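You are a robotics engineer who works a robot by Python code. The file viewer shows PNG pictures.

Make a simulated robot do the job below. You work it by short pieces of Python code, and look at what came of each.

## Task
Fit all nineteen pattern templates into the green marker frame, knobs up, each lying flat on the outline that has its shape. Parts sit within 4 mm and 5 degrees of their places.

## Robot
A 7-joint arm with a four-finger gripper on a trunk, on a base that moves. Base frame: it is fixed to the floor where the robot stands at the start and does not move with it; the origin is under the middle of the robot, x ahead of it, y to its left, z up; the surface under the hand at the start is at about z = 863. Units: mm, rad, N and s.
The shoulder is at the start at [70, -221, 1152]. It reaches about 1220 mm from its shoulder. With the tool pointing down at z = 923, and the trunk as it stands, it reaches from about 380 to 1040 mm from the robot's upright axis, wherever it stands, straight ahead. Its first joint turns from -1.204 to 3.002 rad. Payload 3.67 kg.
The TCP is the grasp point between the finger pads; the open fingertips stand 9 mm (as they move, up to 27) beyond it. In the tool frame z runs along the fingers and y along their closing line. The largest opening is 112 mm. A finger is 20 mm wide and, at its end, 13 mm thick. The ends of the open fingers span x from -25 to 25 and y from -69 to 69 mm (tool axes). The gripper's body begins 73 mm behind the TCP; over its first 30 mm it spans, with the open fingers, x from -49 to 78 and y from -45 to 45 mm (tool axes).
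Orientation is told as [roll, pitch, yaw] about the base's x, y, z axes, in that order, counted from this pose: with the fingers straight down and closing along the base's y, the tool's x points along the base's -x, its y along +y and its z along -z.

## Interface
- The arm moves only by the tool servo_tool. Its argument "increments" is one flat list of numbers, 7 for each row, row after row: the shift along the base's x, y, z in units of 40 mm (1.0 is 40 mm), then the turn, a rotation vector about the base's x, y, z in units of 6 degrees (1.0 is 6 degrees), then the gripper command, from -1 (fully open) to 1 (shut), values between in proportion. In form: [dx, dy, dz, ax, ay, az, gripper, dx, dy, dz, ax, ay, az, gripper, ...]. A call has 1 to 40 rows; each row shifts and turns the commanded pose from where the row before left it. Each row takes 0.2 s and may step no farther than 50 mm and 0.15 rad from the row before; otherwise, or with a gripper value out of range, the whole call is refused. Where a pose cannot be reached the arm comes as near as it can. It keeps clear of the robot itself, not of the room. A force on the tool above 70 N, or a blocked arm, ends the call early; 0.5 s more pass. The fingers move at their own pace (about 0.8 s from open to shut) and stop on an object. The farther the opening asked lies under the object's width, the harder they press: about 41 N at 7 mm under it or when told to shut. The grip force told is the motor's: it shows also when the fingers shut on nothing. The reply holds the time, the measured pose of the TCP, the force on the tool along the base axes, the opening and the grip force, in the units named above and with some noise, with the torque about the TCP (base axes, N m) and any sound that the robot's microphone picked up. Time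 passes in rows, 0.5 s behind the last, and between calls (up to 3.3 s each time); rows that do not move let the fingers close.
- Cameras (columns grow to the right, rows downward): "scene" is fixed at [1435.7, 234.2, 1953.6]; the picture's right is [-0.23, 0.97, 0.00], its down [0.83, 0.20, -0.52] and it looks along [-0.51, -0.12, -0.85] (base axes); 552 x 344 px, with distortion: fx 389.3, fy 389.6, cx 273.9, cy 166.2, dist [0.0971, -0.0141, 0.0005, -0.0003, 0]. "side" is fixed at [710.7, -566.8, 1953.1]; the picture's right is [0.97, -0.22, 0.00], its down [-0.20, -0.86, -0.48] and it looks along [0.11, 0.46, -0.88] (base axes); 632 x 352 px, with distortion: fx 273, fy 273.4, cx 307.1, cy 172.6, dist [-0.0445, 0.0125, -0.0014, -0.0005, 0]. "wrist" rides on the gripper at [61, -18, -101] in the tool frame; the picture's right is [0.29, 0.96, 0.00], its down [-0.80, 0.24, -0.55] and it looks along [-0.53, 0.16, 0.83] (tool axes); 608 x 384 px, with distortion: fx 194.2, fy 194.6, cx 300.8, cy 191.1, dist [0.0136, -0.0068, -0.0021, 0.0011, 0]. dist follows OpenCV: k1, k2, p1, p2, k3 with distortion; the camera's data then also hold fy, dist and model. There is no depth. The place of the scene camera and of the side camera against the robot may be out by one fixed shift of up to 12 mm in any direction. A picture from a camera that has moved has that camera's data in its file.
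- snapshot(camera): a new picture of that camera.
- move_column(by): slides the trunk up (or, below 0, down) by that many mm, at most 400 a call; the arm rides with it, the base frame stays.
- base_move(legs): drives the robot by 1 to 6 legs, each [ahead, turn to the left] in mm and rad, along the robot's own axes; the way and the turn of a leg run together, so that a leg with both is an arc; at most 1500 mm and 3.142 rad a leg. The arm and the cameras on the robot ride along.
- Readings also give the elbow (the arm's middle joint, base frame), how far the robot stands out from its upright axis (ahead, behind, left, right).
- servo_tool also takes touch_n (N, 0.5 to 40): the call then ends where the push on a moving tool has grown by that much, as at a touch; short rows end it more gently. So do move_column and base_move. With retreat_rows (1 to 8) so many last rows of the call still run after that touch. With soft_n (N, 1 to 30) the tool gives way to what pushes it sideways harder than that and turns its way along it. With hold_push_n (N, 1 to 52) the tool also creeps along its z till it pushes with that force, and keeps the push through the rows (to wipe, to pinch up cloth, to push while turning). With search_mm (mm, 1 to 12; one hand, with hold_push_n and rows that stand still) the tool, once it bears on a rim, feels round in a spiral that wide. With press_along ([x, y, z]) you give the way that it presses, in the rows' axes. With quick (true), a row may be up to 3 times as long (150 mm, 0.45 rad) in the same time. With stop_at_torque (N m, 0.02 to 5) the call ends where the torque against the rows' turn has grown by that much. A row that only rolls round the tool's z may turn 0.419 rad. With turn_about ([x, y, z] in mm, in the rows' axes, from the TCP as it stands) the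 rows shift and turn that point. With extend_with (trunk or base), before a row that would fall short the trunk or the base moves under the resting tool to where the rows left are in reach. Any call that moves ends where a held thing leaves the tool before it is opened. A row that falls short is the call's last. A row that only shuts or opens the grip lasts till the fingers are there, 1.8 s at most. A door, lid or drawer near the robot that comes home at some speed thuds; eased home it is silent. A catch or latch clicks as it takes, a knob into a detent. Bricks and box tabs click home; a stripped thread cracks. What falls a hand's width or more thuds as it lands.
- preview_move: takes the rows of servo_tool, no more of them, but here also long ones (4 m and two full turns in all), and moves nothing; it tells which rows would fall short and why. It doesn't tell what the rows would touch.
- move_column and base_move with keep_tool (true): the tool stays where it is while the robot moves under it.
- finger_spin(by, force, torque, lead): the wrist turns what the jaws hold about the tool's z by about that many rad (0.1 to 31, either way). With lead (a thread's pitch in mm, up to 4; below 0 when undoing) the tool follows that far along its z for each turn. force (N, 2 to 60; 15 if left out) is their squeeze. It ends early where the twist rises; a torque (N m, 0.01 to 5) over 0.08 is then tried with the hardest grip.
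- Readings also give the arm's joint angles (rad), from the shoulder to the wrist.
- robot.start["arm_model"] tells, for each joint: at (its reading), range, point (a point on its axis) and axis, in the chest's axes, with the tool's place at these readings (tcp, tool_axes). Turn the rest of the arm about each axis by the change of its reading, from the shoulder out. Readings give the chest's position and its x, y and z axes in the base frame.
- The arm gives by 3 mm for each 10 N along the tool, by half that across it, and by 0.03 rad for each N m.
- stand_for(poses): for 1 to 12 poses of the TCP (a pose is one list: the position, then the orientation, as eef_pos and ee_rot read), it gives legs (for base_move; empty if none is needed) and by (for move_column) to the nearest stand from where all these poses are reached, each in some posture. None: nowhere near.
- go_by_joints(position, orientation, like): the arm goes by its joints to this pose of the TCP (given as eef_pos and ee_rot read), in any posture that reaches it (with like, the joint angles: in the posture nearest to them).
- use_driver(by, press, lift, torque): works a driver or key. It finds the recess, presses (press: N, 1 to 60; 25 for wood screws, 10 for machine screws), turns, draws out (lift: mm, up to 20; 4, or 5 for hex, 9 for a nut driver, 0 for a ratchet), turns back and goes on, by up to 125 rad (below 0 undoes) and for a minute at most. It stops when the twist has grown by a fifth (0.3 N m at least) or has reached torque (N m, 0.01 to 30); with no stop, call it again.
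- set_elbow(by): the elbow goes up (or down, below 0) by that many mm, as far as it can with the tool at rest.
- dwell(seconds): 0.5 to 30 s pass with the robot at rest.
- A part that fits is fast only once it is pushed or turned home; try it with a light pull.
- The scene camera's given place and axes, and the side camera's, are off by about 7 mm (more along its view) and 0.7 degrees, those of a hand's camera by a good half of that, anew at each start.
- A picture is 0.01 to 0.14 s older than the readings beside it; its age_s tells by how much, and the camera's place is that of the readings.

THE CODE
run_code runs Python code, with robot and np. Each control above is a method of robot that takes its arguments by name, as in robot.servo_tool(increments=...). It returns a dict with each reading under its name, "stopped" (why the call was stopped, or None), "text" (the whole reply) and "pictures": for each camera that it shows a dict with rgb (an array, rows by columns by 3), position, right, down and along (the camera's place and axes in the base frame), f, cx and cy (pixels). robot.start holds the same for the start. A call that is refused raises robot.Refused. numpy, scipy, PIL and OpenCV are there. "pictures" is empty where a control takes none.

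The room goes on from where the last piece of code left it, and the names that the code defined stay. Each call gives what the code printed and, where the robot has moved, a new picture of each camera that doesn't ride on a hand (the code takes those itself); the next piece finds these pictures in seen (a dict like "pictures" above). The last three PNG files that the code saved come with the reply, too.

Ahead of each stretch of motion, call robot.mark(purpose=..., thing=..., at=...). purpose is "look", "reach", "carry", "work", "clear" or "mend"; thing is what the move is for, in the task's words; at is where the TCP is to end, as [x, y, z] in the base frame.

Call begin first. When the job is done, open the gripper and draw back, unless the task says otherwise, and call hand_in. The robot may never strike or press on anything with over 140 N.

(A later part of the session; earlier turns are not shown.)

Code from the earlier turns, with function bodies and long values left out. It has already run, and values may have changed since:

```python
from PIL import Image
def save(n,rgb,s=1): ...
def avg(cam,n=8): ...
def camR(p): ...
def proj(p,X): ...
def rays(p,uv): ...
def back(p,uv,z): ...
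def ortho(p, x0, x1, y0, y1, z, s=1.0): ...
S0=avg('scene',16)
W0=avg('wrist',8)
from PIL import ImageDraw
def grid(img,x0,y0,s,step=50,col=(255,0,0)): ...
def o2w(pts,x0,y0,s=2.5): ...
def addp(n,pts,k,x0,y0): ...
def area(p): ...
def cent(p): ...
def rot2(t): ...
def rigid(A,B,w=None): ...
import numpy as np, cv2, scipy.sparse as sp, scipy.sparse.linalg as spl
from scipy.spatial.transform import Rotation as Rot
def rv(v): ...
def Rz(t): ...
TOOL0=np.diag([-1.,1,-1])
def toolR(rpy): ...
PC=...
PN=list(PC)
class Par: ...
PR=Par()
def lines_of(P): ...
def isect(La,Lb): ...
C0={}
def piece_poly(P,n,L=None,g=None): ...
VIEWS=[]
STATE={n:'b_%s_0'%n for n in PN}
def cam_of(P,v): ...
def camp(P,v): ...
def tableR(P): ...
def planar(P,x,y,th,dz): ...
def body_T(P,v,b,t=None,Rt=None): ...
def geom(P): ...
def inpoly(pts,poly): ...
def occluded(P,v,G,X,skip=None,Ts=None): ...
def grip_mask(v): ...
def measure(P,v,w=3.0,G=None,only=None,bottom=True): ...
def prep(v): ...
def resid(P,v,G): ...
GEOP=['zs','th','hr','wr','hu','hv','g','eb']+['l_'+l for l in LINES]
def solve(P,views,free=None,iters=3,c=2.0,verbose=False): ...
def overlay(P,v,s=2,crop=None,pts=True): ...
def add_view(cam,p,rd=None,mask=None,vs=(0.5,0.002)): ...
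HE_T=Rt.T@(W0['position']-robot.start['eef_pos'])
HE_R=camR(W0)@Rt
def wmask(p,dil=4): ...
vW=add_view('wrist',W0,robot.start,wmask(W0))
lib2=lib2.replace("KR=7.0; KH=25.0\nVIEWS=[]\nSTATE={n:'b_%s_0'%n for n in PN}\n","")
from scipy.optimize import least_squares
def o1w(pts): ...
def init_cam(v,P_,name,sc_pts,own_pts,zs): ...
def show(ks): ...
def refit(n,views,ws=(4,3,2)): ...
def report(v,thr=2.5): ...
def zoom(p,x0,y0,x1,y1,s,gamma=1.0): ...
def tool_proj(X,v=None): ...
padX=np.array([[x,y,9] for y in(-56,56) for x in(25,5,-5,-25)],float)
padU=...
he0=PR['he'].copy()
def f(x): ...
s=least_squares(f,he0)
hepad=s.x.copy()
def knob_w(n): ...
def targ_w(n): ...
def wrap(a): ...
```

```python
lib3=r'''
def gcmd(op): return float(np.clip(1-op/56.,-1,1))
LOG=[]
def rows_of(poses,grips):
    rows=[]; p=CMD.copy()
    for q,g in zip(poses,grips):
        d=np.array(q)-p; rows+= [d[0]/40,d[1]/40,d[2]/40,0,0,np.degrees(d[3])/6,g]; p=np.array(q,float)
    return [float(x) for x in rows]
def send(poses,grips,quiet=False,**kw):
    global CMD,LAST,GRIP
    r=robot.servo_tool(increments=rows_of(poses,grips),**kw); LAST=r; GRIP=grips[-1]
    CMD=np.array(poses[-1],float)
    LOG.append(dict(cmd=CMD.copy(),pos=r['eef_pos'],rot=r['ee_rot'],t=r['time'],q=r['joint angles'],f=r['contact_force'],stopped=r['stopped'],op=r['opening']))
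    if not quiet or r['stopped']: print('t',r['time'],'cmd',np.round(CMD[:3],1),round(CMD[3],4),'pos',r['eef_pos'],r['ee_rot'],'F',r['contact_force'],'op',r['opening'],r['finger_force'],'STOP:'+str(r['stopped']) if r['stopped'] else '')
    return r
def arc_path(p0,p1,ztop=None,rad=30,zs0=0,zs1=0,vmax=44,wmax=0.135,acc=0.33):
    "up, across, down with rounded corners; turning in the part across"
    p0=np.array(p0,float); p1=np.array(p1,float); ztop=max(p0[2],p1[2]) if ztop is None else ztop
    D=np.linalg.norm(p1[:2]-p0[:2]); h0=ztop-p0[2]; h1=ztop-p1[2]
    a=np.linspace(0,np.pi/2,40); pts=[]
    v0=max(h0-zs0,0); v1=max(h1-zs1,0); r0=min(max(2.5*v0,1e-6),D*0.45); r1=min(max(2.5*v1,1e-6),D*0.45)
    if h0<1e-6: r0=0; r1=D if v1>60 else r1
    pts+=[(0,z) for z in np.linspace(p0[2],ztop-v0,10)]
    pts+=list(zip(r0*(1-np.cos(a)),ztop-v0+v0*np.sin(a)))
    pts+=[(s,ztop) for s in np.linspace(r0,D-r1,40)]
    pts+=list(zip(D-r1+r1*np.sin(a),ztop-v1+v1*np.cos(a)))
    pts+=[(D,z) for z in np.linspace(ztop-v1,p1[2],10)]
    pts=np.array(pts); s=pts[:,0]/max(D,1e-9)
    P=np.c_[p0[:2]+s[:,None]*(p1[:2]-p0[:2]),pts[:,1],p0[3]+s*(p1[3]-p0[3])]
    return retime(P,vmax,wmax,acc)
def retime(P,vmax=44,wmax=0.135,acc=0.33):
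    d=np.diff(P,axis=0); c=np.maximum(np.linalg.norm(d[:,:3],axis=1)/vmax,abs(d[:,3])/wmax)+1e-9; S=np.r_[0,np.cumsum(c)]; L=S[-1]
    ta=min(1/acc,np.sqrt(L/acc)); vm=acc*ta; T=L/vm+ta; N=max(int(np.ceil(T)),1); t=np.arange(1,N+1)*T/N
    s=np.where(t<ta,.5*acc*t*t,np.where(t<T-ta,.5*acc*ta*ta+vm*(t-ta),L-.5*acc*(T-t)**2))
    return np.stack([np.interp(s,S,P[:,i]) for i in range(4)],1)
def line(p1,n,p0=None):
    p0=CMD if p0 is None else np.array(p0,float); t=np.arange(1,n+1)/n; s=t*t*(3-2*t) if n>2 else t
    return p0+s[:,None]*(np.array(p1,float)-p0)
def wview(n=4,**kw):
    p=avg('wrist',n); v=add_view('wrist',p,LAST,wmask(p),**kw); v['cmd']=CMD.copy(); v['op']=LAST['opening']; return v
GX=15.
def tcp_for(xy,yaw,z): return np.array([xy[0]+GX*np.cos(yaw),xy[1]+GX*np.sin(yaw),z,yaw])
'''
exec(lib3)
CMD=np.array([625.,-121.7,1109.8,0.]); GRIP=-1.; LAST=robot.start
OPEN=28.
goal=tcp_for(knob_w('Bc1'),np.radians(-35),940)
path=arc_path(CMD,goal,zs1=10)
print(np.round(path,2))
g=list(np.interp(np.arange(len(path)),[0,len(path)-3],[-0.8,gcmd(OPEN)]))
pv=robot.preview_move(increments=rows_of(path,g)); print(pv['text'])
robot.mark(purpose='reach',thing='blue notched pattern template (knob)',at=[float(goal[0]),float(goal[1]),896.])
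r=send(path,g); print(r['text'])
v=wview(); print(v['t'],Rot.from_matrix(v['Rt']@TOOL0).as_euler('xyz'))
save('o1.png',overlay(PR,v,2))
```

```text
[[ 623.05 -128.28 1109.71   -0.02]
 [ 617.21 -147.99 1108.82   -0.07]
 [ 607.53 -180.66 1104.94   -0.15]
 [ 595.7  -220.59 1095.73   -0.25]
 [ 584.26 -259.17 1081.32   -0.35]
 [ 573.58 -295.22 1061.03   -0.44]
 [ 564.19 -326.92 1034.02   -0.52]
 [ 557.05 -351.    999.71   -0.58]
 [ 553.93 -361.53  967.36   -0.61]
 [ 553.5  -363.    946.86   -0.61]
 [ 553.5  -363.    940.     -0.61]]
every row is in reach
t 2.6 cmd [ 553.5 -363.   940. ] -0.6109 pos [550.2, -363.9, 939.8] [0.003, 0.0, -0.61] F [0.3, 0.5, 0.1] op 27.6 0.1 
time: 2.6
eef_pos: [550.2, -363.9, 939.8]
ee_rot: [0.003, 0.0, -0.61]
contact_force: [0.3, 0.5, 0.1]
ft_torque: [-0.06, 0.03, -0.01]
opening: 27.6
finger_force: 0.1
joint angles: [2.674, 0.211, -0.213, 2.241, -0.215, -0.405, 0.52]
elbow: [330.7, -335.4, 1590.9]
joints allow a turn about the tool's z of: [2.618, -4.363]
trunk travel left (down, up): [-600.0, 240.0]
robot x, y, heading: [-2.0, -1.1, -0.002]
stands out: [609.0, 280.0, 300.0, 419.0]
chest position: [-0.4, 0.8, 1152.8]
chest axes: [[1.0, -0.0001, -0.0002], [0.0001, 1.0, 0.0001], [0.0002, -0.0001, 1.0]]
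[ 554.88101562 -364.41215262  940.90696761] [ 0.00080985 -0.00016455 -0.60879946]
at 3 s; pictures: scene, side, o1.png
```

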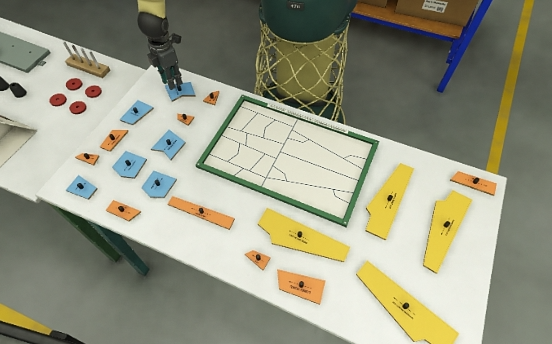

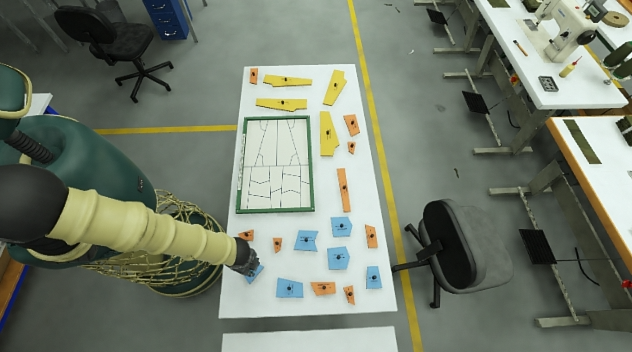

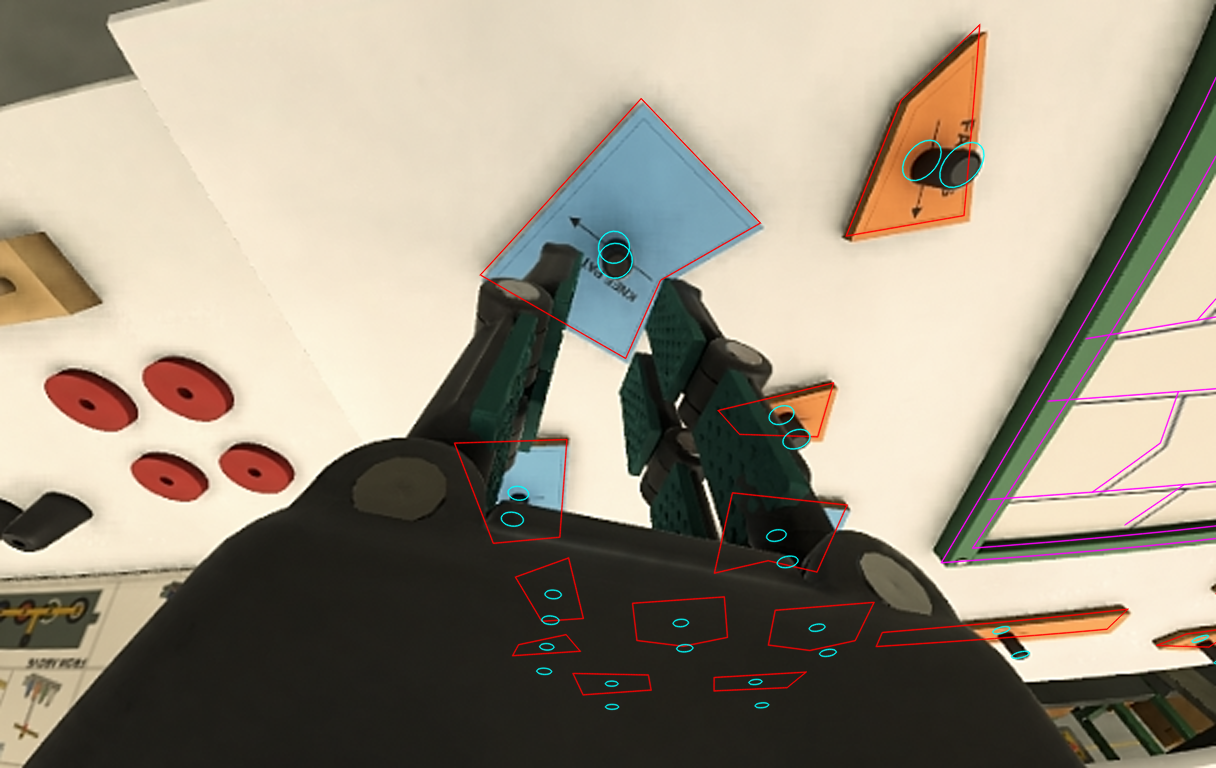

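```python
AM=robot.start['arm_model']
def fk(r):
    q=np.array(r['joint angles'])-AM['at']; p=np.array(AM['tcp'],float); R=np.array(AM['tool_axes'],float).T
    for i in range(6,-1,-1):
        a=np.array(AM['axis'][i]); Rr=rv(a/np.linalg.norm(a)*q[i]); p0=np.array(AM['point'][i]); p=p0+Rr@(p-p0); R=Rr@R
    Rc=np.array(r['chest axes']).T
    return np.array(r['chest position'])+Rc@p, Rc@R
for vv in (vW,v):
    p,R=fk(vv['rd']); print('fk',np.round(p,1),np.round(Rot.from_matrix(R@TOOL0).as_euler('xyz'),4),'cam in fk tool',np.round(R.T@(vv['p']['position']-p),1), np.round(Rot.from_matrix(vv['Rt']@TOOL0).as_euler('xyz'),4))
# redefine nominal mount
old=HE_T+PR['he'][:3]; oldmu=HE_T+PR.mu[PR.ix['he'][:3]]
HE_T=np.array([61.,-18,-101]); PR.x[PR.ix['he'][:3]]=old-HE_T; PR.mu[PR.ix['he'][:3]]=oldmu-HE_T
for vv in (vW,v):
    vv['t']=vv['p']['position']-vv['Rt']@HE_T; print(vv['t'])
def track(v,ws=(8,5,3),extra=()):
    nm='v_%d'%v['id']; ii=PR.ix[nm]; s=PR.sig[ii].copy(); PR.sig[ii]=[3,3,3,.006,.006,.006]
    for w in ws:
        measure(PR,v,w,bottom=False); m=solve(PR,[v],free=lambda n:n==nm or n in extra,iters=2)
    PR.sig[ii]=s; return m
print(track(v),PR['v_%d'%v['id']])
for w in(2.5,2):
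    measure(PR,v,w); print(solve(PR,VIEWS,iters=2))
show(['z0']+GEOP[:8]+['fp','he','c_scene','c_side','bias','tilt','v_2','v_3'])
report(v)
save('o1.png',overlay(PR,v,4,(230,0,608,300))); save('o2.png',zoom(v['p'],235,100,375,260,8,0.55))
```

```text
fk [ 623.2 -120.2 1110.4] [0.0006 0.0006 0.0017] cam in fk tool [  61.2  -19.9 -100.9] [-0.001  0.001  0.   ]
fk [ 551.5 -362.4  941. ] [ 0.0034  0.     -0.6081] cam in fk tool [  59.1  -18.  -101.5] [ 0.0008 -0.0002 -0.6088]
[ 622.99895157 -122.30100898 1110.32110102]
[ 552.89474508 -363.76123953  941.42464937]
0.8346004092349342 [ 0.21403746 -1.38444996 -3.27805102  0.00194576  0.00154433 -0.00133939]
0.41298353324213255
0.41656327863738085
z0 859.59 +- [1.24]
zs 5.31 +- [0.11]
th 7.6 +- [0.13]
hr 13.79 +- [0.13]
wr 15.91 +- [0.18]
hu 149.9 +- [0.41]
hv 240.01 +- [0.64]
g 0.51 +- [0.08]
eb 0.14 +- [0.19]
fp [720.9152  96.0085  -0.1826] +- [1.4642 1.4574 0.0031]
he [-2.0284  0.3706 -1.2077  0.0061  0.0053 -0.003 ] +- [0.8459 0.8665 0.9645 0.0015 0.0016 0.0033]
c_scene [ -8.6039  -2.6283 -20.438   -0.0099   0.009    0.011 ] +- [3.1739 3.4644 2.5315 0.0008 0.0009 0.003 ]
c_side [ 3.968  -9.2631 -2.089  -0.0001 -0.0045  0.0051] +- [2.3766 1.8448 2.5462 0.001  0.0016 0.003 ]
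bias [ 0.    0.1  -0.12  0.    0.16 -0.47  0.    0.32 -0.11] +- [0.3  0.04 0.05 0.3  0.03 0.08 0.3  0.07 0.06]
tilt [-0.0001 -0.    ] +- [0.0005 0.0005]
v_2 [ 0.2231  0.1829  0.5378 -0.0011 -0.0005  0.0008] +- [0.4633 0.4549 0.4208 0.0014 0.0015 0.0014]
v_3 [-0.1555 -0.0531 -0.508   0.0011  0.0007 -0.0005] +- [0.4657 0.4577 0.4199 0.0014 0.0014 0.0014]
3 wrist 72 med 0.55 []
at 3 s; pictures: o1.png, o2.png
```

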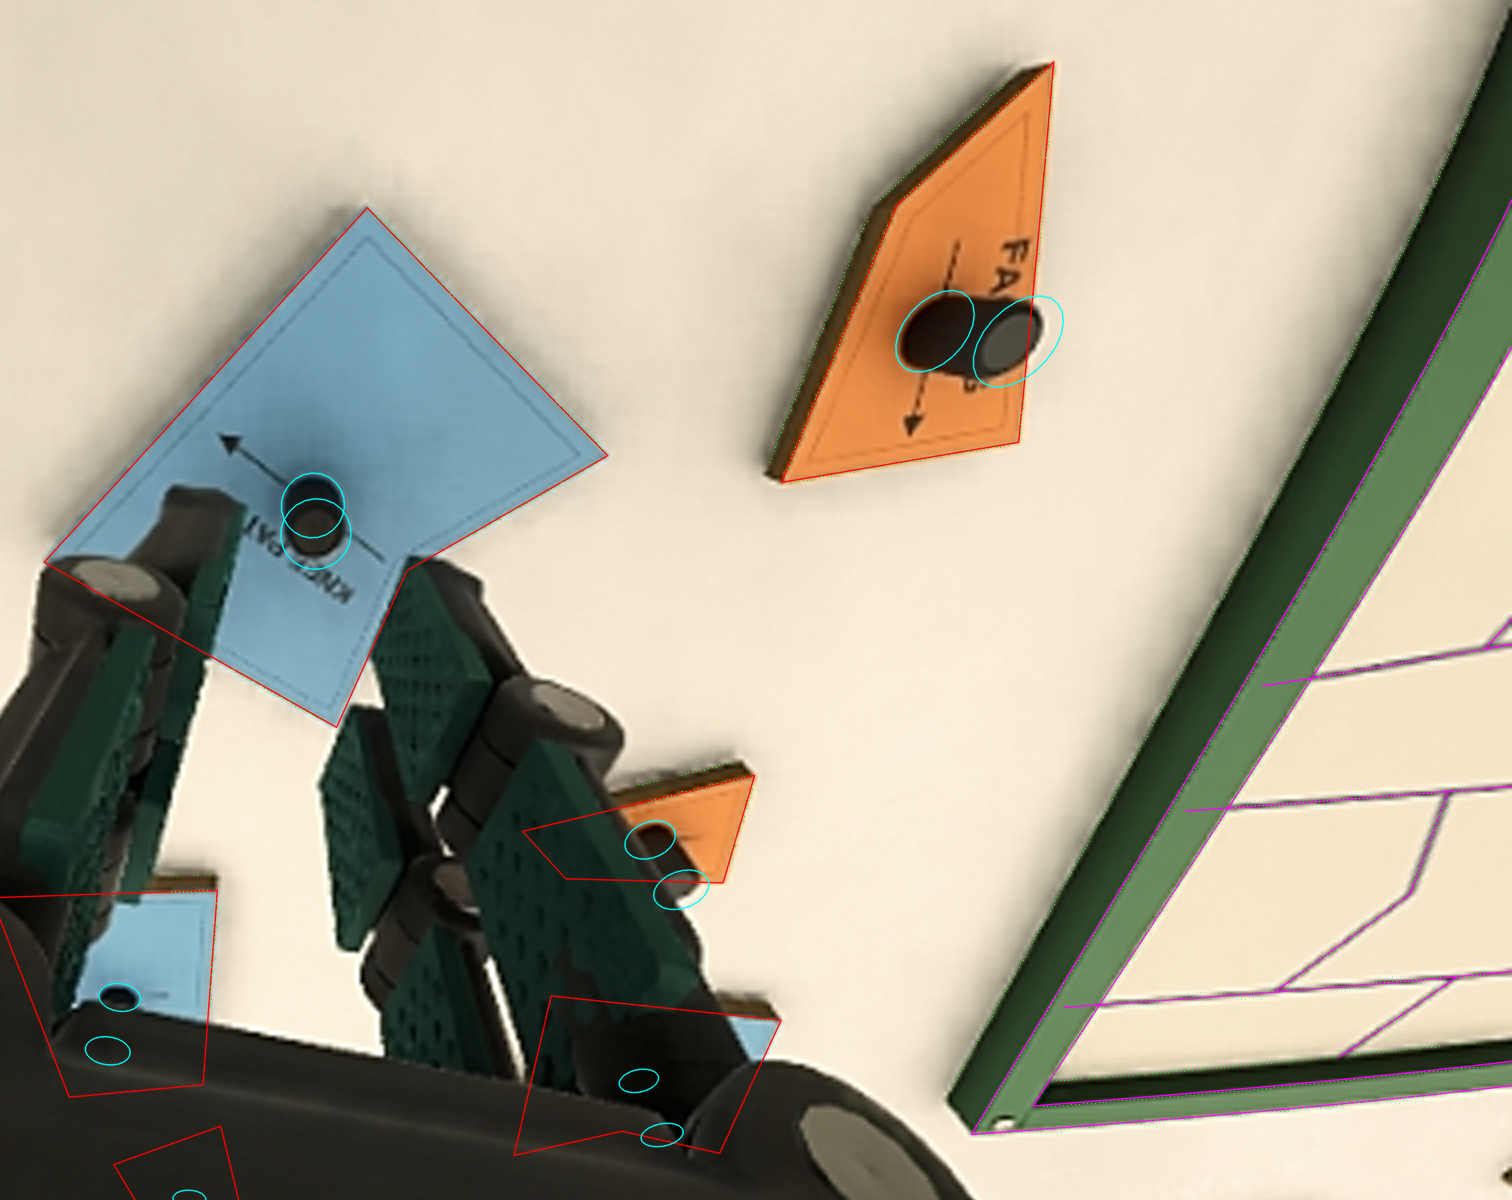

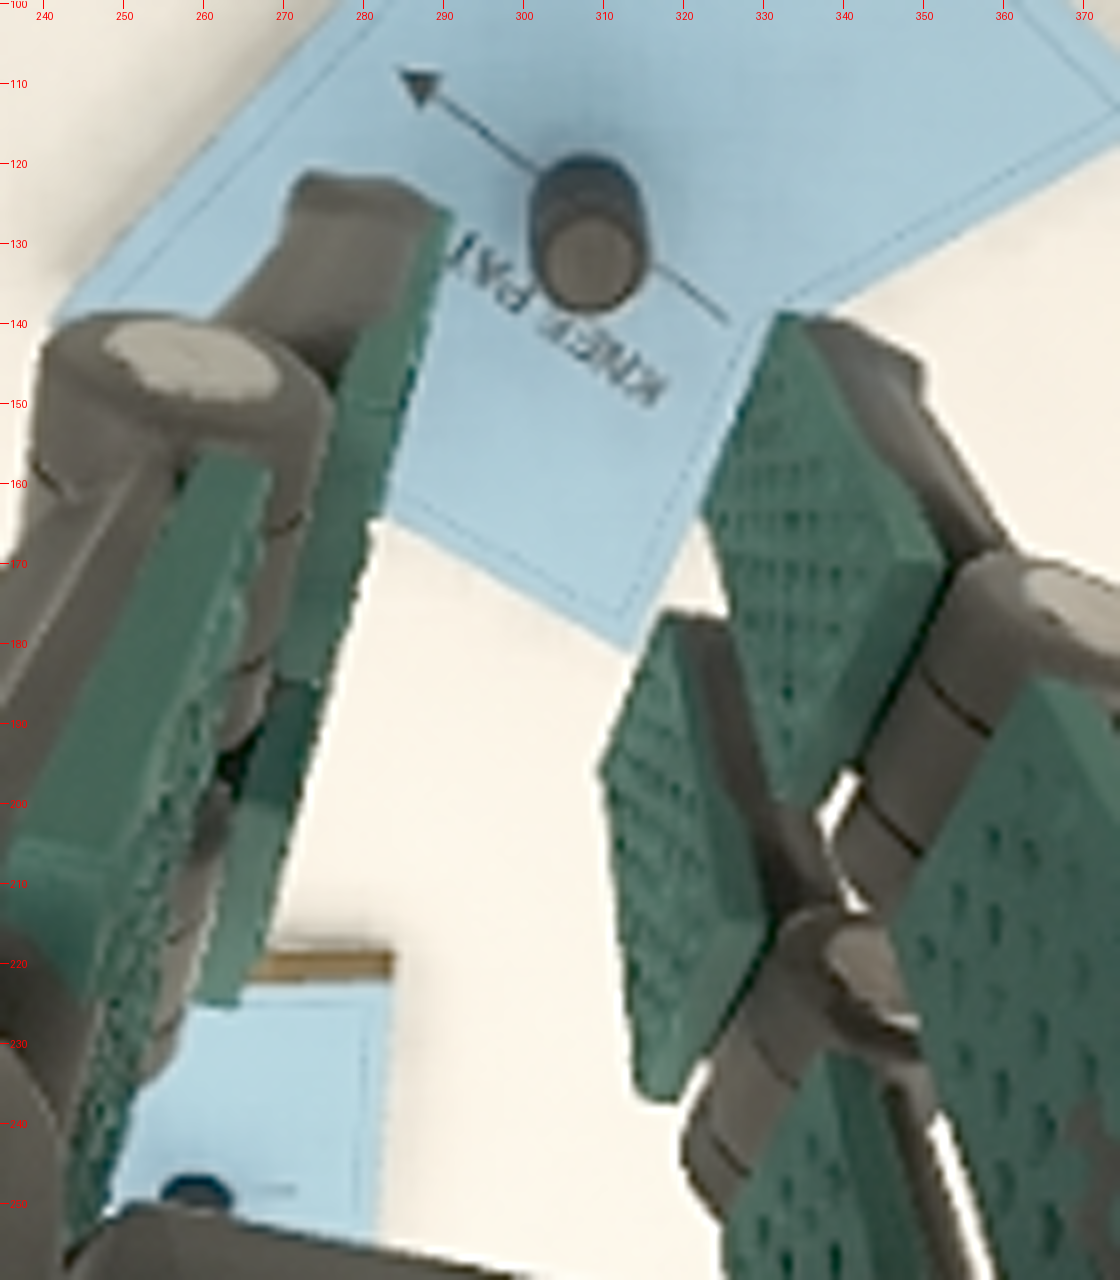

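```python
def tool_ray(uv,v):
    C,R,t,Rt=cam_of(PR,v); return Rt.T@(C-t), rays(camp(PR,v),np.array(uv,float))@Rt
for uv,x in(((291,126),25),((332,138.7),25),((322.3,163),5),((317.5,176),-5),((309.3,196),-25)):
    c,d=tool_ray(uv,v); print(np.round(c+d*(x-c[0])/d[0],1))
KR=6.4;KH=18.
for vv in (vW,v): PR.sig[PR.ix['v_%d'%vv['id']]]=[1.2]*3+[.002]*3
PR.add('hu',PR['hu'],0.5,mu=150.); PR.add('hv',PR['hv'],0.5,mu=240.)
for vv in VIEWS: measure(PR,vv,1.75,bottom=vv['cam']=='wrist')
print(solve(PR,VIEWS,iters=2))
show(['z0']+GEOP[:8]+['fp','he','v_2','v_3'])
def knob_tool(n,v):
    C,R,t,Rt=cam_of(PR,v); Rb,Tb=body_T(PR,v,v['state'][n]); return Rt.T@(Tb+Rb@np.r_[cent(piece_poly(PR,n)),0]-t)
print('knob base in tool',knob_tool('Bc1',v))
save('o1.png',overlay(PR,v,6,(260,20,520,200),pts=False))
```

```text
[ 25.  -14.2  23.8]
[25.  13.8 23.7]
[ 5.  14.9 28.1]
[-5.  14.5 25.7]
[-25.   14.7  27.1]
0.42516032549577165
z0 859.41 +- [1.33]
zs 5.31 +- [0.11]
th 7.63 +- [0.13]
hr 13.81 +- [0.13]
wr 15.94 +- [0.18]
hu 150.05 +- [0.25]
hv 240.3 +- [0.39]
g 0.52 +- [0.08]
eb 0.16 +- [0.2]
fp [721.4897  96.7554  -0.1839] +- [1.7709 1.5391 0.0039]
he [-1.7536  0.5694 -1.2038  0.0059  0.0056 -0.0017] +- [0.9315 0.9343 0.9659 0.0015 0.0016 0.004 ]
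v_2 [ 0.6358  0.6204  0.7705 -0.0012 -0.0006  0.0006] +- [0.9572 0.9068 0.847  0.0014 0.0015 0.0014]
v_3 [-0.2797  0.1313 -0.6024  0.0011  0.0007 -0.0006] +- [0.9683 0.9219 0.8468 0.0014 0.0014 0.0014]
knob base in tool [16.09629898  1.58929317 73.81215522]
at 3 s; pictures: o1.png
```

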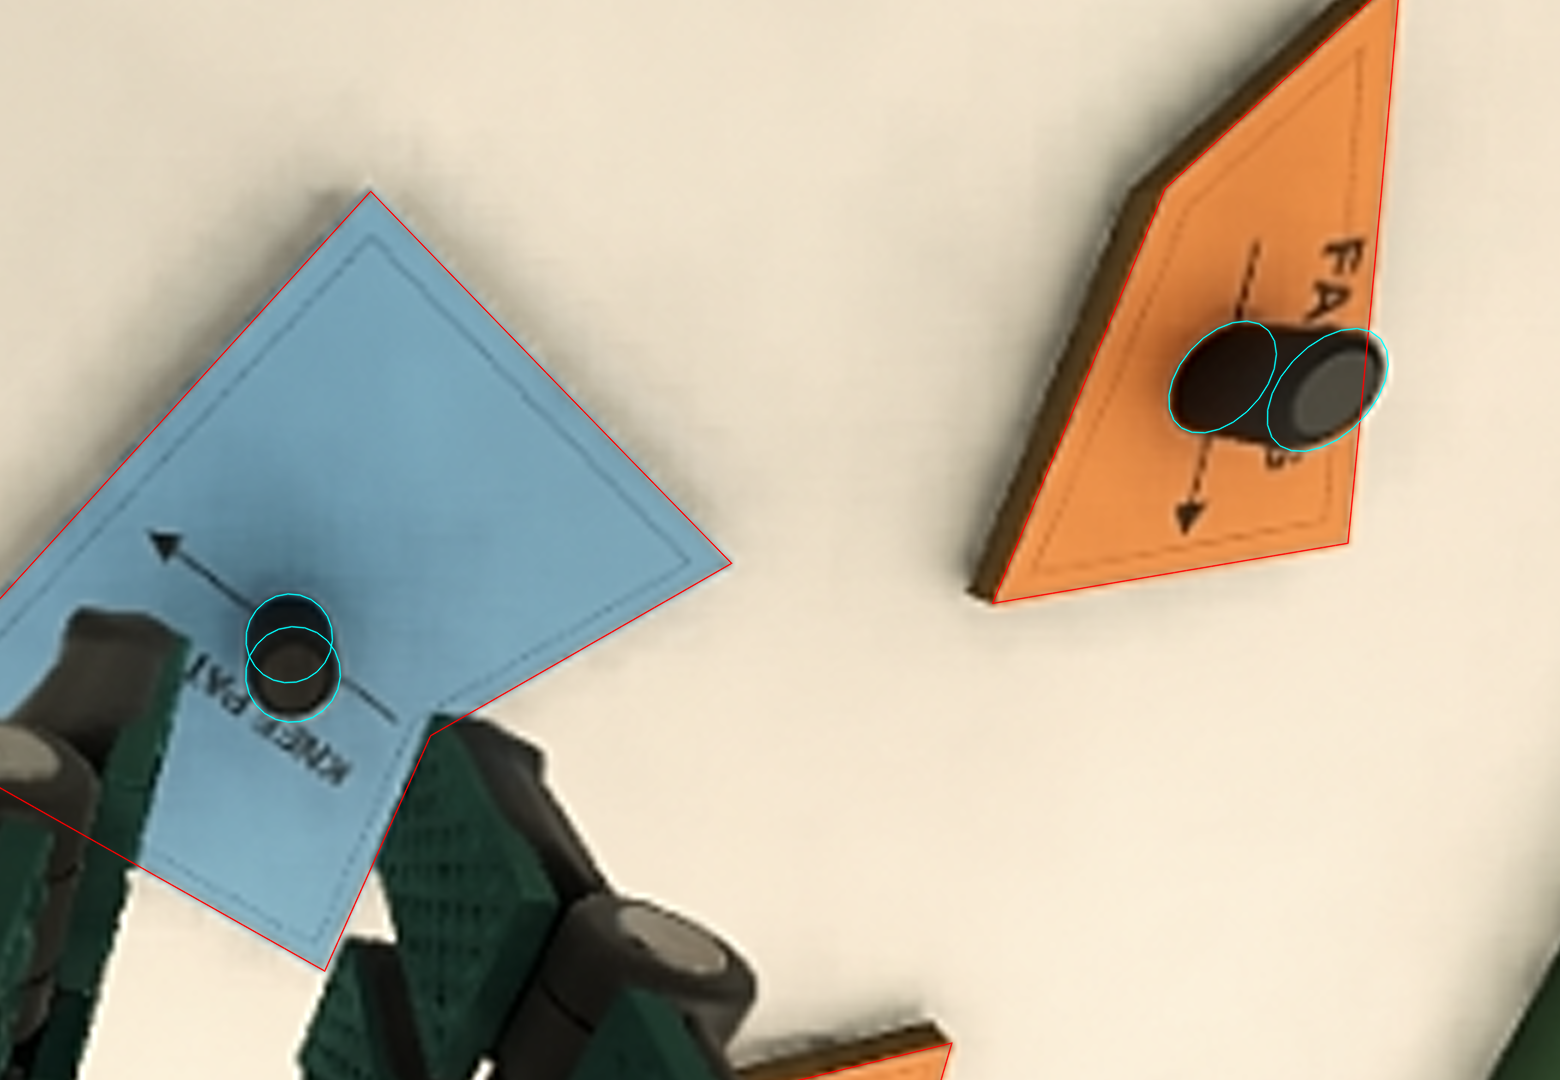

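```python
GZ=31.
def grasp_pose(n,v):
    k=knob_tool(n,v); d=v['Rt']@(k-np.array([GX,0,GZ])); return CMD+np.r_[d,0]
gp=grasp_pose('Bc1',v); print(gp)
path=list(line(gp,4))+[gp]; g=[gcmd(OPEN)]*4+[1.0]
r=send(path,g); print(r['text'])
v=wview(); print(v['t'],Rot.from_matrix(v['Rt']@TOOL0).as_euler('xyz'),fk(r)[0])
save('o1.png',overlay(PR,v,2)); save('o2.png',zoom(v['p'],235,60,395,260,6,0.55))
```

```text
[ 553.53156717 -361.0471571   897.1889661    -0.61086524]
t 4.4 cmd [ 553.5 -361.   897.2] -0.6109 pos [553.4, -360.8, 898.0] [0.004, 0.0, -0.61] F [0.3, 0.1, -0.7] op 13.2 41.3 
time: 4.4
eef_pos: [553.4, -360.8, 898.0]
ee_rot: [0.004, 0.0, -0.61]
contact_force: [0.3, 0.1, -0.7]
ft_torque: [0.01, -0.03, 0.01]
opening: 13.2
finger_force: 41.3
joint angles: [2.587, 0.215, -0.204, 2.241, -0.213, -0.319, 0.524]
elbow: [367.4, -342.2, 1564.3]
joints allow a turn about the tool's z of: [3.142, -4.363]
trunk travel left (down, up): [-600.0, 240.0]
robot x, y, heading: [-2.0, -1.1, -0.002]
stands out: [608.0, 280.0, 300.0, 419.0]
chest position: [-0.4, 0.5, 1152.8]
chest axes: [[1.0, 0.0, -0.0001], [0.0, 1.0, 0.0004], [0.0001, -0.0004, 1.0]]
[ 550.77036093 -362.34525604  897.82740058] [ 0.00110383  0.00151879 -0.60889271] [ 551.51842819 -359.44939655  898.81793098]
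at 4 s; pictures: scene, side, o1.png, o2.png
```

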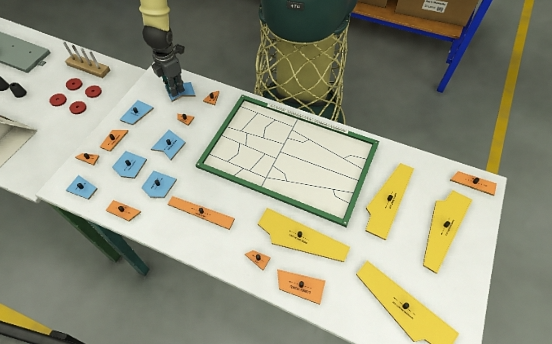

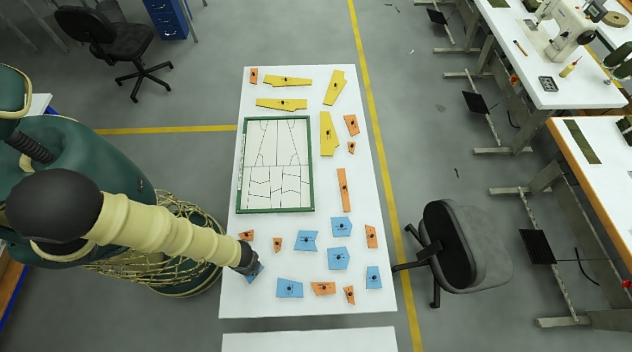

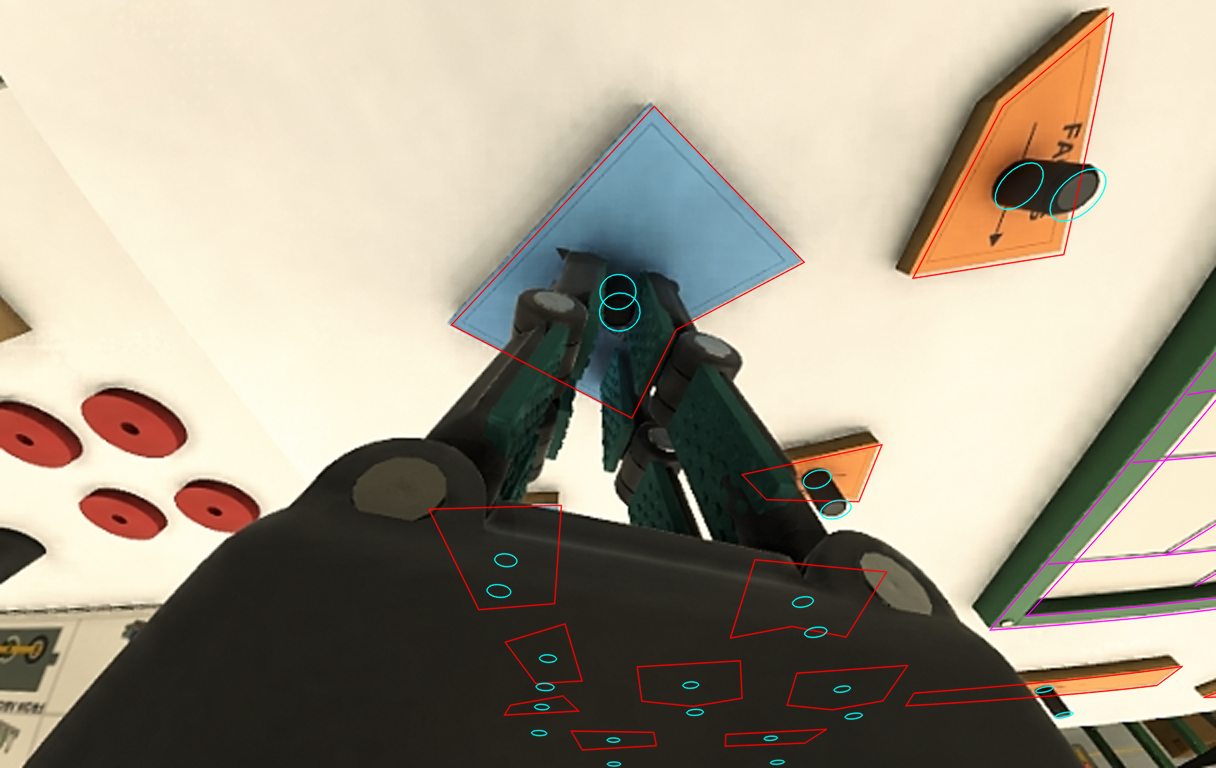

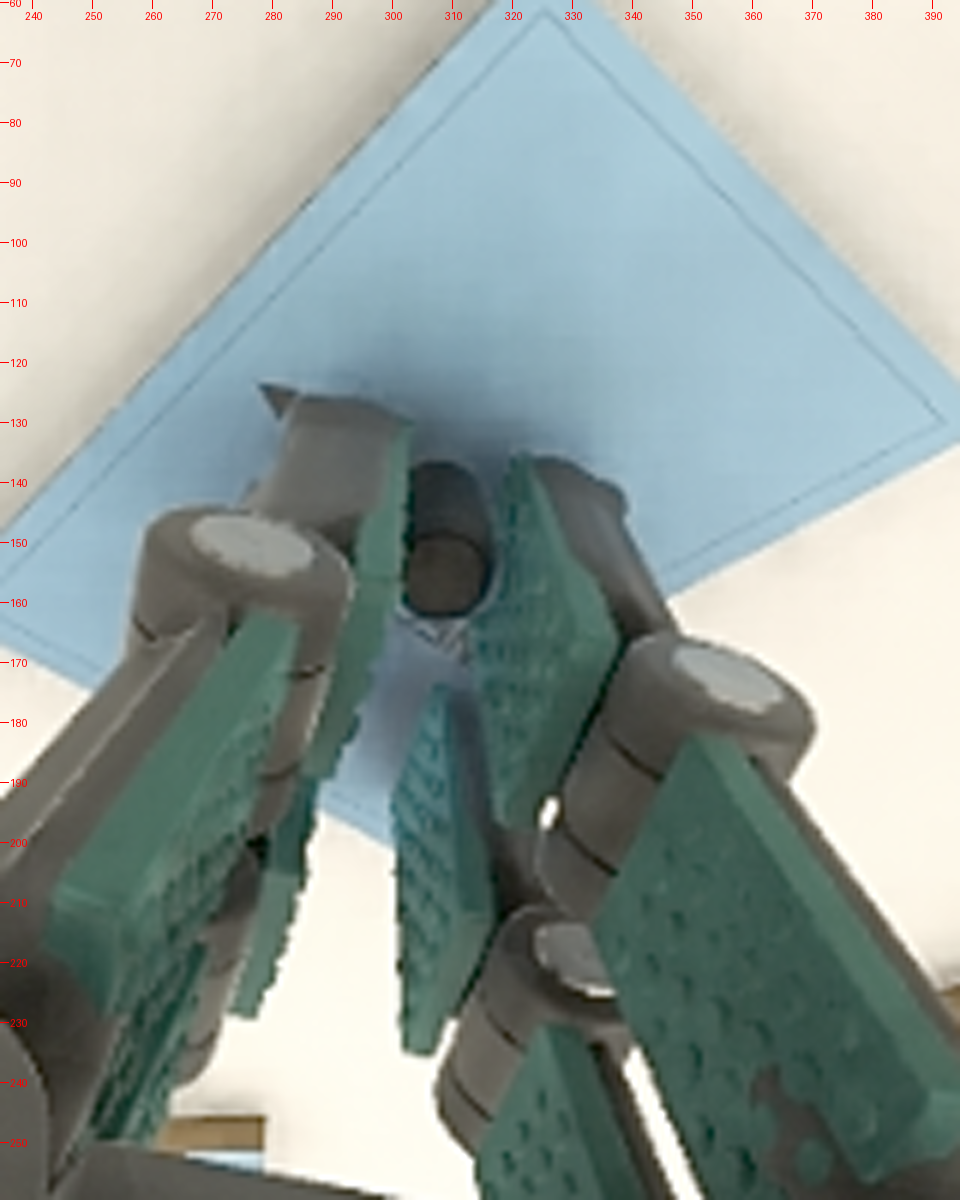

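```python
lib4=r'''
def renom(v):
    r=v['rd']; pf,Rf=fk(r); tc=v['p']['position']-(camR(v['p']).T@HE_R)@HE_T
    v['Rt']=Rot.from_matrix([camR(v['p']).T@HE_R,toolR(r['ee_rot']),Rf]).mean().as_matrix()
    v['t']=(tc+np.array(r['eef_pos'])+pf)/3
def wview(n=4):
    p=avg('wrist',n); v=add_view('wrist',p,LAST,wmask(p),vs=(1.0,0.002)); v['cmd']=CMD.copy(); v['op']=LAST['opening']; renom(v); return v
def tool_pose(v):
    C,R,t,Rt=cam_of(PR,v); e=Rot.from_matrix(Rt@TOOL0).as_euler('xyz'); y=v['cmd'][3]+wrap(e[2]-v['cmd'][3]); return np.r_[t,y],e[:2]
def fit_view(v,bodies=(),ws=(6,4,2.5,1.75),also=()):
    nm='v_%d'%v['id']; fr={nm}|set(bodies)|set(also); ii=PR.ix[nm]; s=PR.sig[ii].copy(); PR.sig[ii]=s*1.5
    G=geom(PR)
    for w in ws:
        measure(PR,v,w,G=G,bottom=w<3); m=solve(PR,[v],free=lambda n:n in fr,iters=1 if w>ws[-1] else 2)
    PR.sig[ii]=s; return m
def newname(kind,n):
    k=0
    while '%s_%s_%d'%(kind,n,k) in PR.ix: k+=1
    return '%s_%s_%d'%(kind,n,k)
def hold(n,v):
    C,R,t,Rt=cam_of(PR,v); Rb,Tb=body_T(PR,v,v['state'][n]); M=TOOL0@Rt.T@Rb
    yaw=np.arctan2(M[1,0],M[0,0]); tl=Rot.from_matrix(M@Rz(-yaw)).as_rotvec()
    nm=newname('h',n); PR.add(nm,np.r_[Rt.T@(Tb-t),yaw,tl[:2]],[1,1,0.4,0.02,0.006,0.006]); STATE[n]=nm; return nm
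def relay(n,sig=(2,2,.03)):
    nm=newname(STATE[n][0],n); PR.add(nm,PR[STATE[n]].copy(),sig); STATE[n]=nm; return nm
def in_frame(n,v):
    "pose of a piece against its outline: du,dv (frame axes, at the origin), dtheta, height over its seat, tilts"
    Rb,Tb=body_T(PR,v,v['state'][n]); Rf,Tf=body_T(PR,v,'F'); q=Rf.T@(Tb-Tf); M=Rf.T@Rb
    return np.r_[q[:2]-C0[n],np.arctan2(M[1,0],M[0,0]),q[2]-PR['zs']-PR['th'],M[2,0],M[2,1]]
def place_cmd(n,v,dz,off=(0,0,0),hn=None):
    h=PR[hn or STATE[n]]; f=PR['fp']; cur,tl=tool_pose(v)
    Rf,Tf=body_T(PR,v,'F'); Tb=Tf+Rf@np.r_[C0[n]+np.array(off[:2]),PR['zs']+PR['th']+dz]
    C,R,t,Rt=cam_of(PR,v); Rb,_=body_T(PR,v,hn or STATE[n]); M=Rf.T@Rb
    dy=wrap(off[2]-np.arctan2(M[1,0],M[0,0]))
    if abs(dy)>2.5 and abs(cur[3]+dy)>abs(cur[3]+dy-2*np.pi*np.sign(dy)): dy-=2*np.pi*np.sign(dy)
    tn=Tb-Rz(dy)@Rt@h[:3]
    return v['cmd']+np.r_[tn-t,dy]
def dump(v):
    tp,tl=tool_pose(v); print('view',v['id'],'tool',np.round(tp[:3],2),round(tp[3],4),np.round(tl,4),'tool-cmd',np.round(tp[:3]-v['cmd'][:3],2),round(tp[3]-v['cmd'][3],4),'n',len(v['obs']))
'''
exec(lib4)
vW['cmd']=np.array([625.,-121.7,1109.8,0.])
for vv in VIEWS[2:]:
    o=cam_of(PR,vv); renom(vv); nm='v_%d'%vv['id']; PR.add(nm,np.r_[o[2]-vv['t'],Rot.from_matrix(o[3]@vv['Rt'].T).as_rotvec()],[1]*3+[.002]*3,mu=0)
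b=relay('Bc1'); v['state']['Bc1']=b
print(fit_view(v,[b])); print(solve(PR,VIEWS,iters=2)); report(v)
print(PR[b]-PR['b_Bc1_0'], knob_tool('Bc1',v))
for vv in VIEWS[2:]: dump(vv)
h=hold('Bc1',v); print(PR[h])
goal=place_cmd('Bc1',v,12); print(goal)
path=arc_path(CMD,goal,ztop=CMD[2]+55,zs0=12,zs1=8); print(np.round(path,1))
robot.mark(purpose='carry',thing='blue notched pattern template',at=[float(goal[0]),float(goal[1]),float(goal[2]-12)])
r=send(path,[1.0]*len(path))
v=wview(); print(fit_view(v,[h])); dump(v); report(v); print(np.round(PR[h],4),np.round(in_frame('Bc1',v),4))
save('o1.png',overlay(PR,v,3,(0,0,608,300)))
```

```text
0.6550573833904199
0.4354244440304721
4 wrist 50 med 0.68 [('Bc1', 0, 'top', -0.44), ('Bc1', 2, 'top', -0.98), ('Bc1', 3, 'top', -1.53)]
[ 0.42413961 -2.90043204 -0.04603471] [12.85336306 -1.78022974 31.57728327]
view 2 tool [ 623.68 -121.   1110.61] 0.0005 [-0.0008  0.0001] tool-cmd [-1.32  0.7   0.81] 0.0005 n 146
view 3 tool [ 552.04 -362.93  940.46] -0.6095 [0.0026 0.0005] tool-cmd [-1.45  0.08  0.46] 0.0014 n 74
view 4 tool [ 551.75 -360.77  898.22] -0.6087 [0.0025 0.0013] tool-cmd [-1.78  0.28  1.03] 0.0021 n 50
[15.62572073 -3.23808277 31.57759511 -0.38945188 -0.00240648 -0.00137794]
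[641.44058894 -28.24299285 914.56141175   0.20216493]
[[ 553.5 -361.   904.4   -0.6]
 [ 555.2 -354.6  924.1   -0.6]
 [ 563.1 -324.8  941.8   -0.5]
 [ 574.  -283.5  950.8   -0.4]
 [ 585.2 -241.3  952.2   -0.3]
 [ 596.3 -199.   952.2   -0.2]
 [ 607.5 -156.7  952.2   -0.1]
 [ 618.7 -114.4  952.2   -0. ]
 [ 629.8  -72.3  949.9    0.1]
 [ 638.4  -39.6  938.6    0.2]
 [ 641.4  -28.2  921.7    0.2]
 [ 641.4  -28.2  914.6    0.2]]
t 7.3 cmd [641.4 -28.2 914.6] 0.2022 pos [639.6, -26.5, 913.2] [0.004, 0.002, 0.202] F [0.2, -0.2, 0.1] op 13.2 41.2 
1.1476832708058784
view 5 tool [639.86 -27.15 914.48] 0.202 [0.0021 0.0036] tool-cmd [-1.58  1.09 -0.08] -0.0002 n 100
5 wrist 100 med 1.15 [('F', 27, 'rin', -1.01), ('F', 27, 'rin', -0.81), ('F', 31, 'rout', 0.47), ('F', 31, 'rout', 0.5), ('F', 32, 'rinb', 1.62), ('F', 32, 'rinb', 1.63), ('F', 35, 'rinb', 0.86), ('F', 35, 'rinb', 1.46), ('Bc1', 0, 'top', -0.47), ('Bc1', 2, 'top', 0.79), ('Bc1', 3, 'top', -1.42), ('Om2', 4, 'bot', 0.62), ('Om2', 4, 'bot', 0.69)]
[14.8153 -3.7799 32.7637 -0.3835  0.0059  0.0039] [ 0.9119  0.6374  0.0036  9.7336 -0.01    0.0046]
at 7 s; pictures: scene, side, o1.png
```

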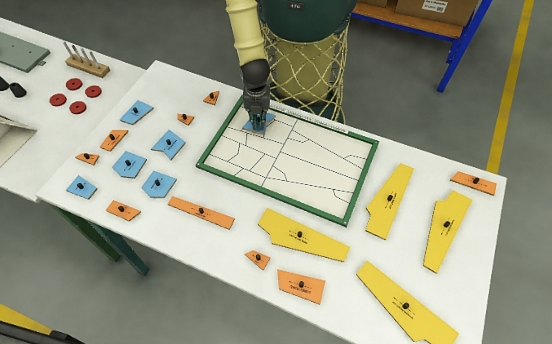

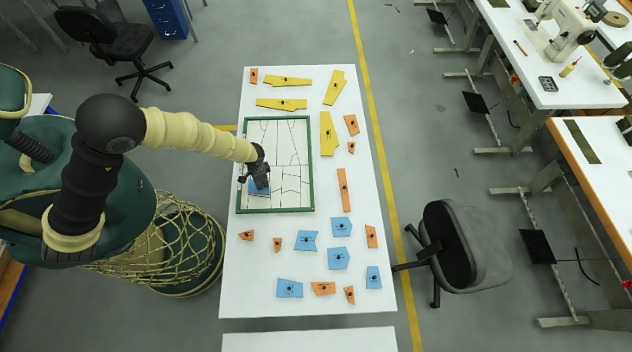

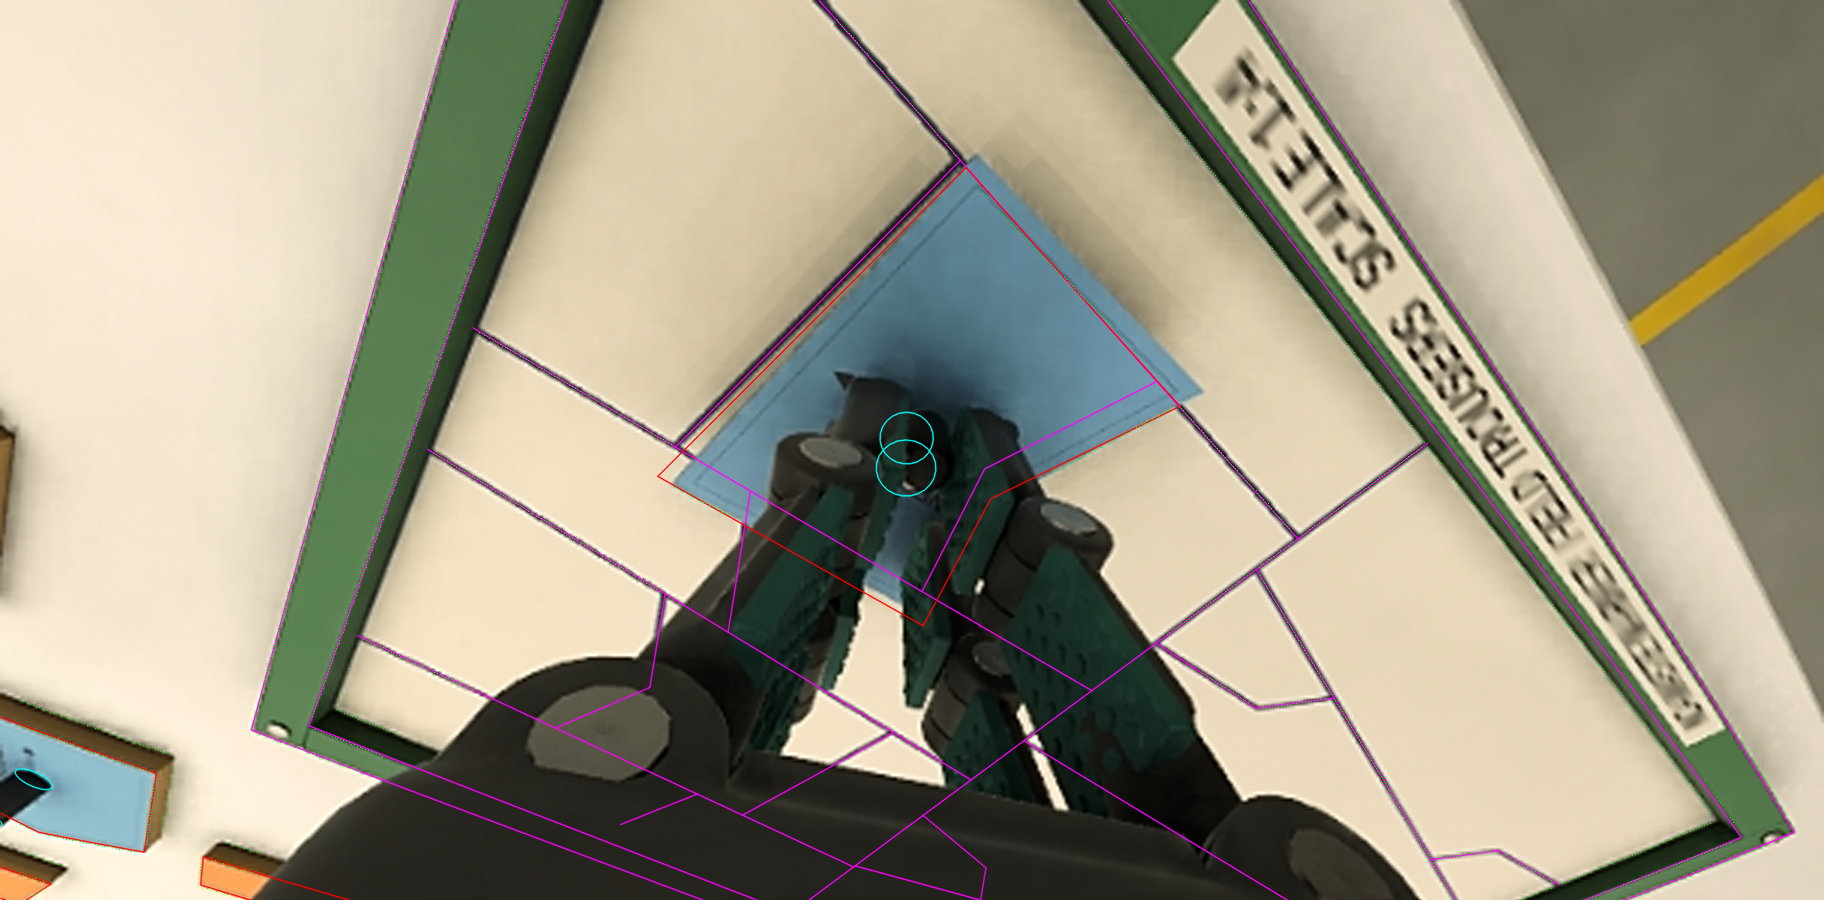

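```python
from scipy.ndimage import median_filter
s=lib2
s=s.replace("G[n]=np.concatenate([top,bot])","ps=piece_poly(P,n,L,P['g']+P['sl']); G[n]=np.concatenate([top,bot,np.stack([np.c_[ps,np.zeros(k)],np.c_[np.roll(ps,-1,0),np.zeros(k)]],1)])")
s=s.replace("len(G[n])//2","len(G[n])//3").replace("len(E)//2","len(E)//3")
s=s.replace("else: kind='top' if e<ne//2 else 'bot'","else: kind=['top','bot','seam'][e//(ne//3)]\n            if kind=='rinb' or (kind=='seam' and (w>2.1 or v['cam']!='wrist')): continue")
s=s.replace("if kind in('bot','rinb','routb'): ok&=","if kind=='seam': ok&=sc>0.8\n            if kind in('bot','rinb','routb'): ok&=")
s=s.replace("if kind=='line': offs=(-1,0,1)","if kind in('line','seam'): offs=(-1,0,1)")
s=s.replace("if kind=='line':\n                Ys=","if kind=='seam':\n                Ys=gaussian_filter1d(gaussian_filter1d(Y,2,axis=1),1.5,axis=0,mode='nearest'); sg=(np.roll(Ys,5,1)+np.roll(Ys,-5,1))/2-Ys; thr=2.5; win=abs(ss)<=1.25\n            elif kind=='line':\n                Ys=")
old=s[s.index("                cin=np.median(I[:,ss<=-w+0.01"):s.index("                col=cin/np.maximum")]
new='''                cin=np.median(I[:,(ss<=-max(w-1,1.75))].reshape(-1,3),0)
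                ci=median_filter(np.median(I[:,(ss<=-max(w-1,1.75))],1),size=(9,1),mode='nearest')
                D=np.linalg.norm(I-ci[:,None,:],axis=2)
                Dm=median_filter(D,size=(1,11),mode='nearest'); lev=np.clip(0.5*Dm.max(1),28,45)[:,None]
                jc=np.argmax((Dm>lev)&(ss>-w-1),1); has=(Dm>lev).any(1)
                sg=np.gradient(gaussian_filter1d(D,1.5,axis=1),axis=1)*4; thr=15
                sg=np.where((ss[None,:]-ss[jc][:,None]>-1.8)&(ss[None,:]-ss[jc][:,None]<1.8)&has[:,None],sg,0)
'''
s=s.replace(old,new)
s=s.replace("(0.10 if kind in('line',) else 0.16)","(0.10 if kind in('line','seam') else 0.18)")
s=s.replace("GEOP=['zs','th','hr','wr','hu','hv','g','eb']","GEOP=['zs','th','hr','wr','hu','hv','g','eb','sl']")
lib2=s; exec(lib2); PR.add('sl',3.5,1.5)
v4,v5=VIEWS[4],VIEWS[5]
PR['b_Bc1_1']=PR['b_Bc1_0']; print(fit_view(v4,['b_Bc1_1'],ws=(5,3,2.5)))
print(PR['b_Bc1_1']-PR['b_Bc1_0'], knob_tool('Bc1',v4))
h=hold('Bc1',v4); v5['state']['Bc1']=h
print(fit_view(v5,[h],ws=(5,3,2.5)))
# look at seam profile
for vv in (VIEWS[3],v4,v5):
    p=camp(PR,vv); Rb,Tb=body_T(PR,vv,vv['state']['Bc1']); E=geom(PR)['Bc1'][:5]
    for e in range(5):
        A,B=E[e]; d=(B-A)/np.linalg.norm(B-A); o=np.cross(d,[0,0,1]); t=np.linspace(.25,.75,40); ss=np.arange(-7,2,.1)
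        X=(A+t[:,None,None]*(B-A)+ss[None,:,None]*o)@Rb.T+Tb; uv=proj(p,X).astype(np.float32)
        if vv['mask'][uv[...,1].astype(int).clip(0,383),uv[...,0].astype(int).clip(0,607)].any(): continue
        pr=cv2.remap(vv['p']['rgb'],uv[...,0],uv[...,1],cv2.INTER_CUBIC).mean(0).mean(1)
        print(vv['id'],e,'seam at',round(ss[np.argmin(pr[:50])],1),'edge',round(ss[50+np.argmax(abs(np.gradient(pr))[50:])],1))
save('o1.png',overlay(PR,v5,4,(200,20,450,220)))
```

```text
0.6720542187001597
[1.36901305 0.65986026 0.00601117] [14.23578246  1.68169114 31.3396343 ]
0.7804336361078438
3 3 seam at -3.5 edge 0.1
4 2 seam at -3.4 edge 0.1
4 3 seam at -3.4 edge 0.1
5 2 seam at -3.4 edge 0.1
5 3 seam at -3.5 edge 0.1
at 7 s; pictures: o1.png
```

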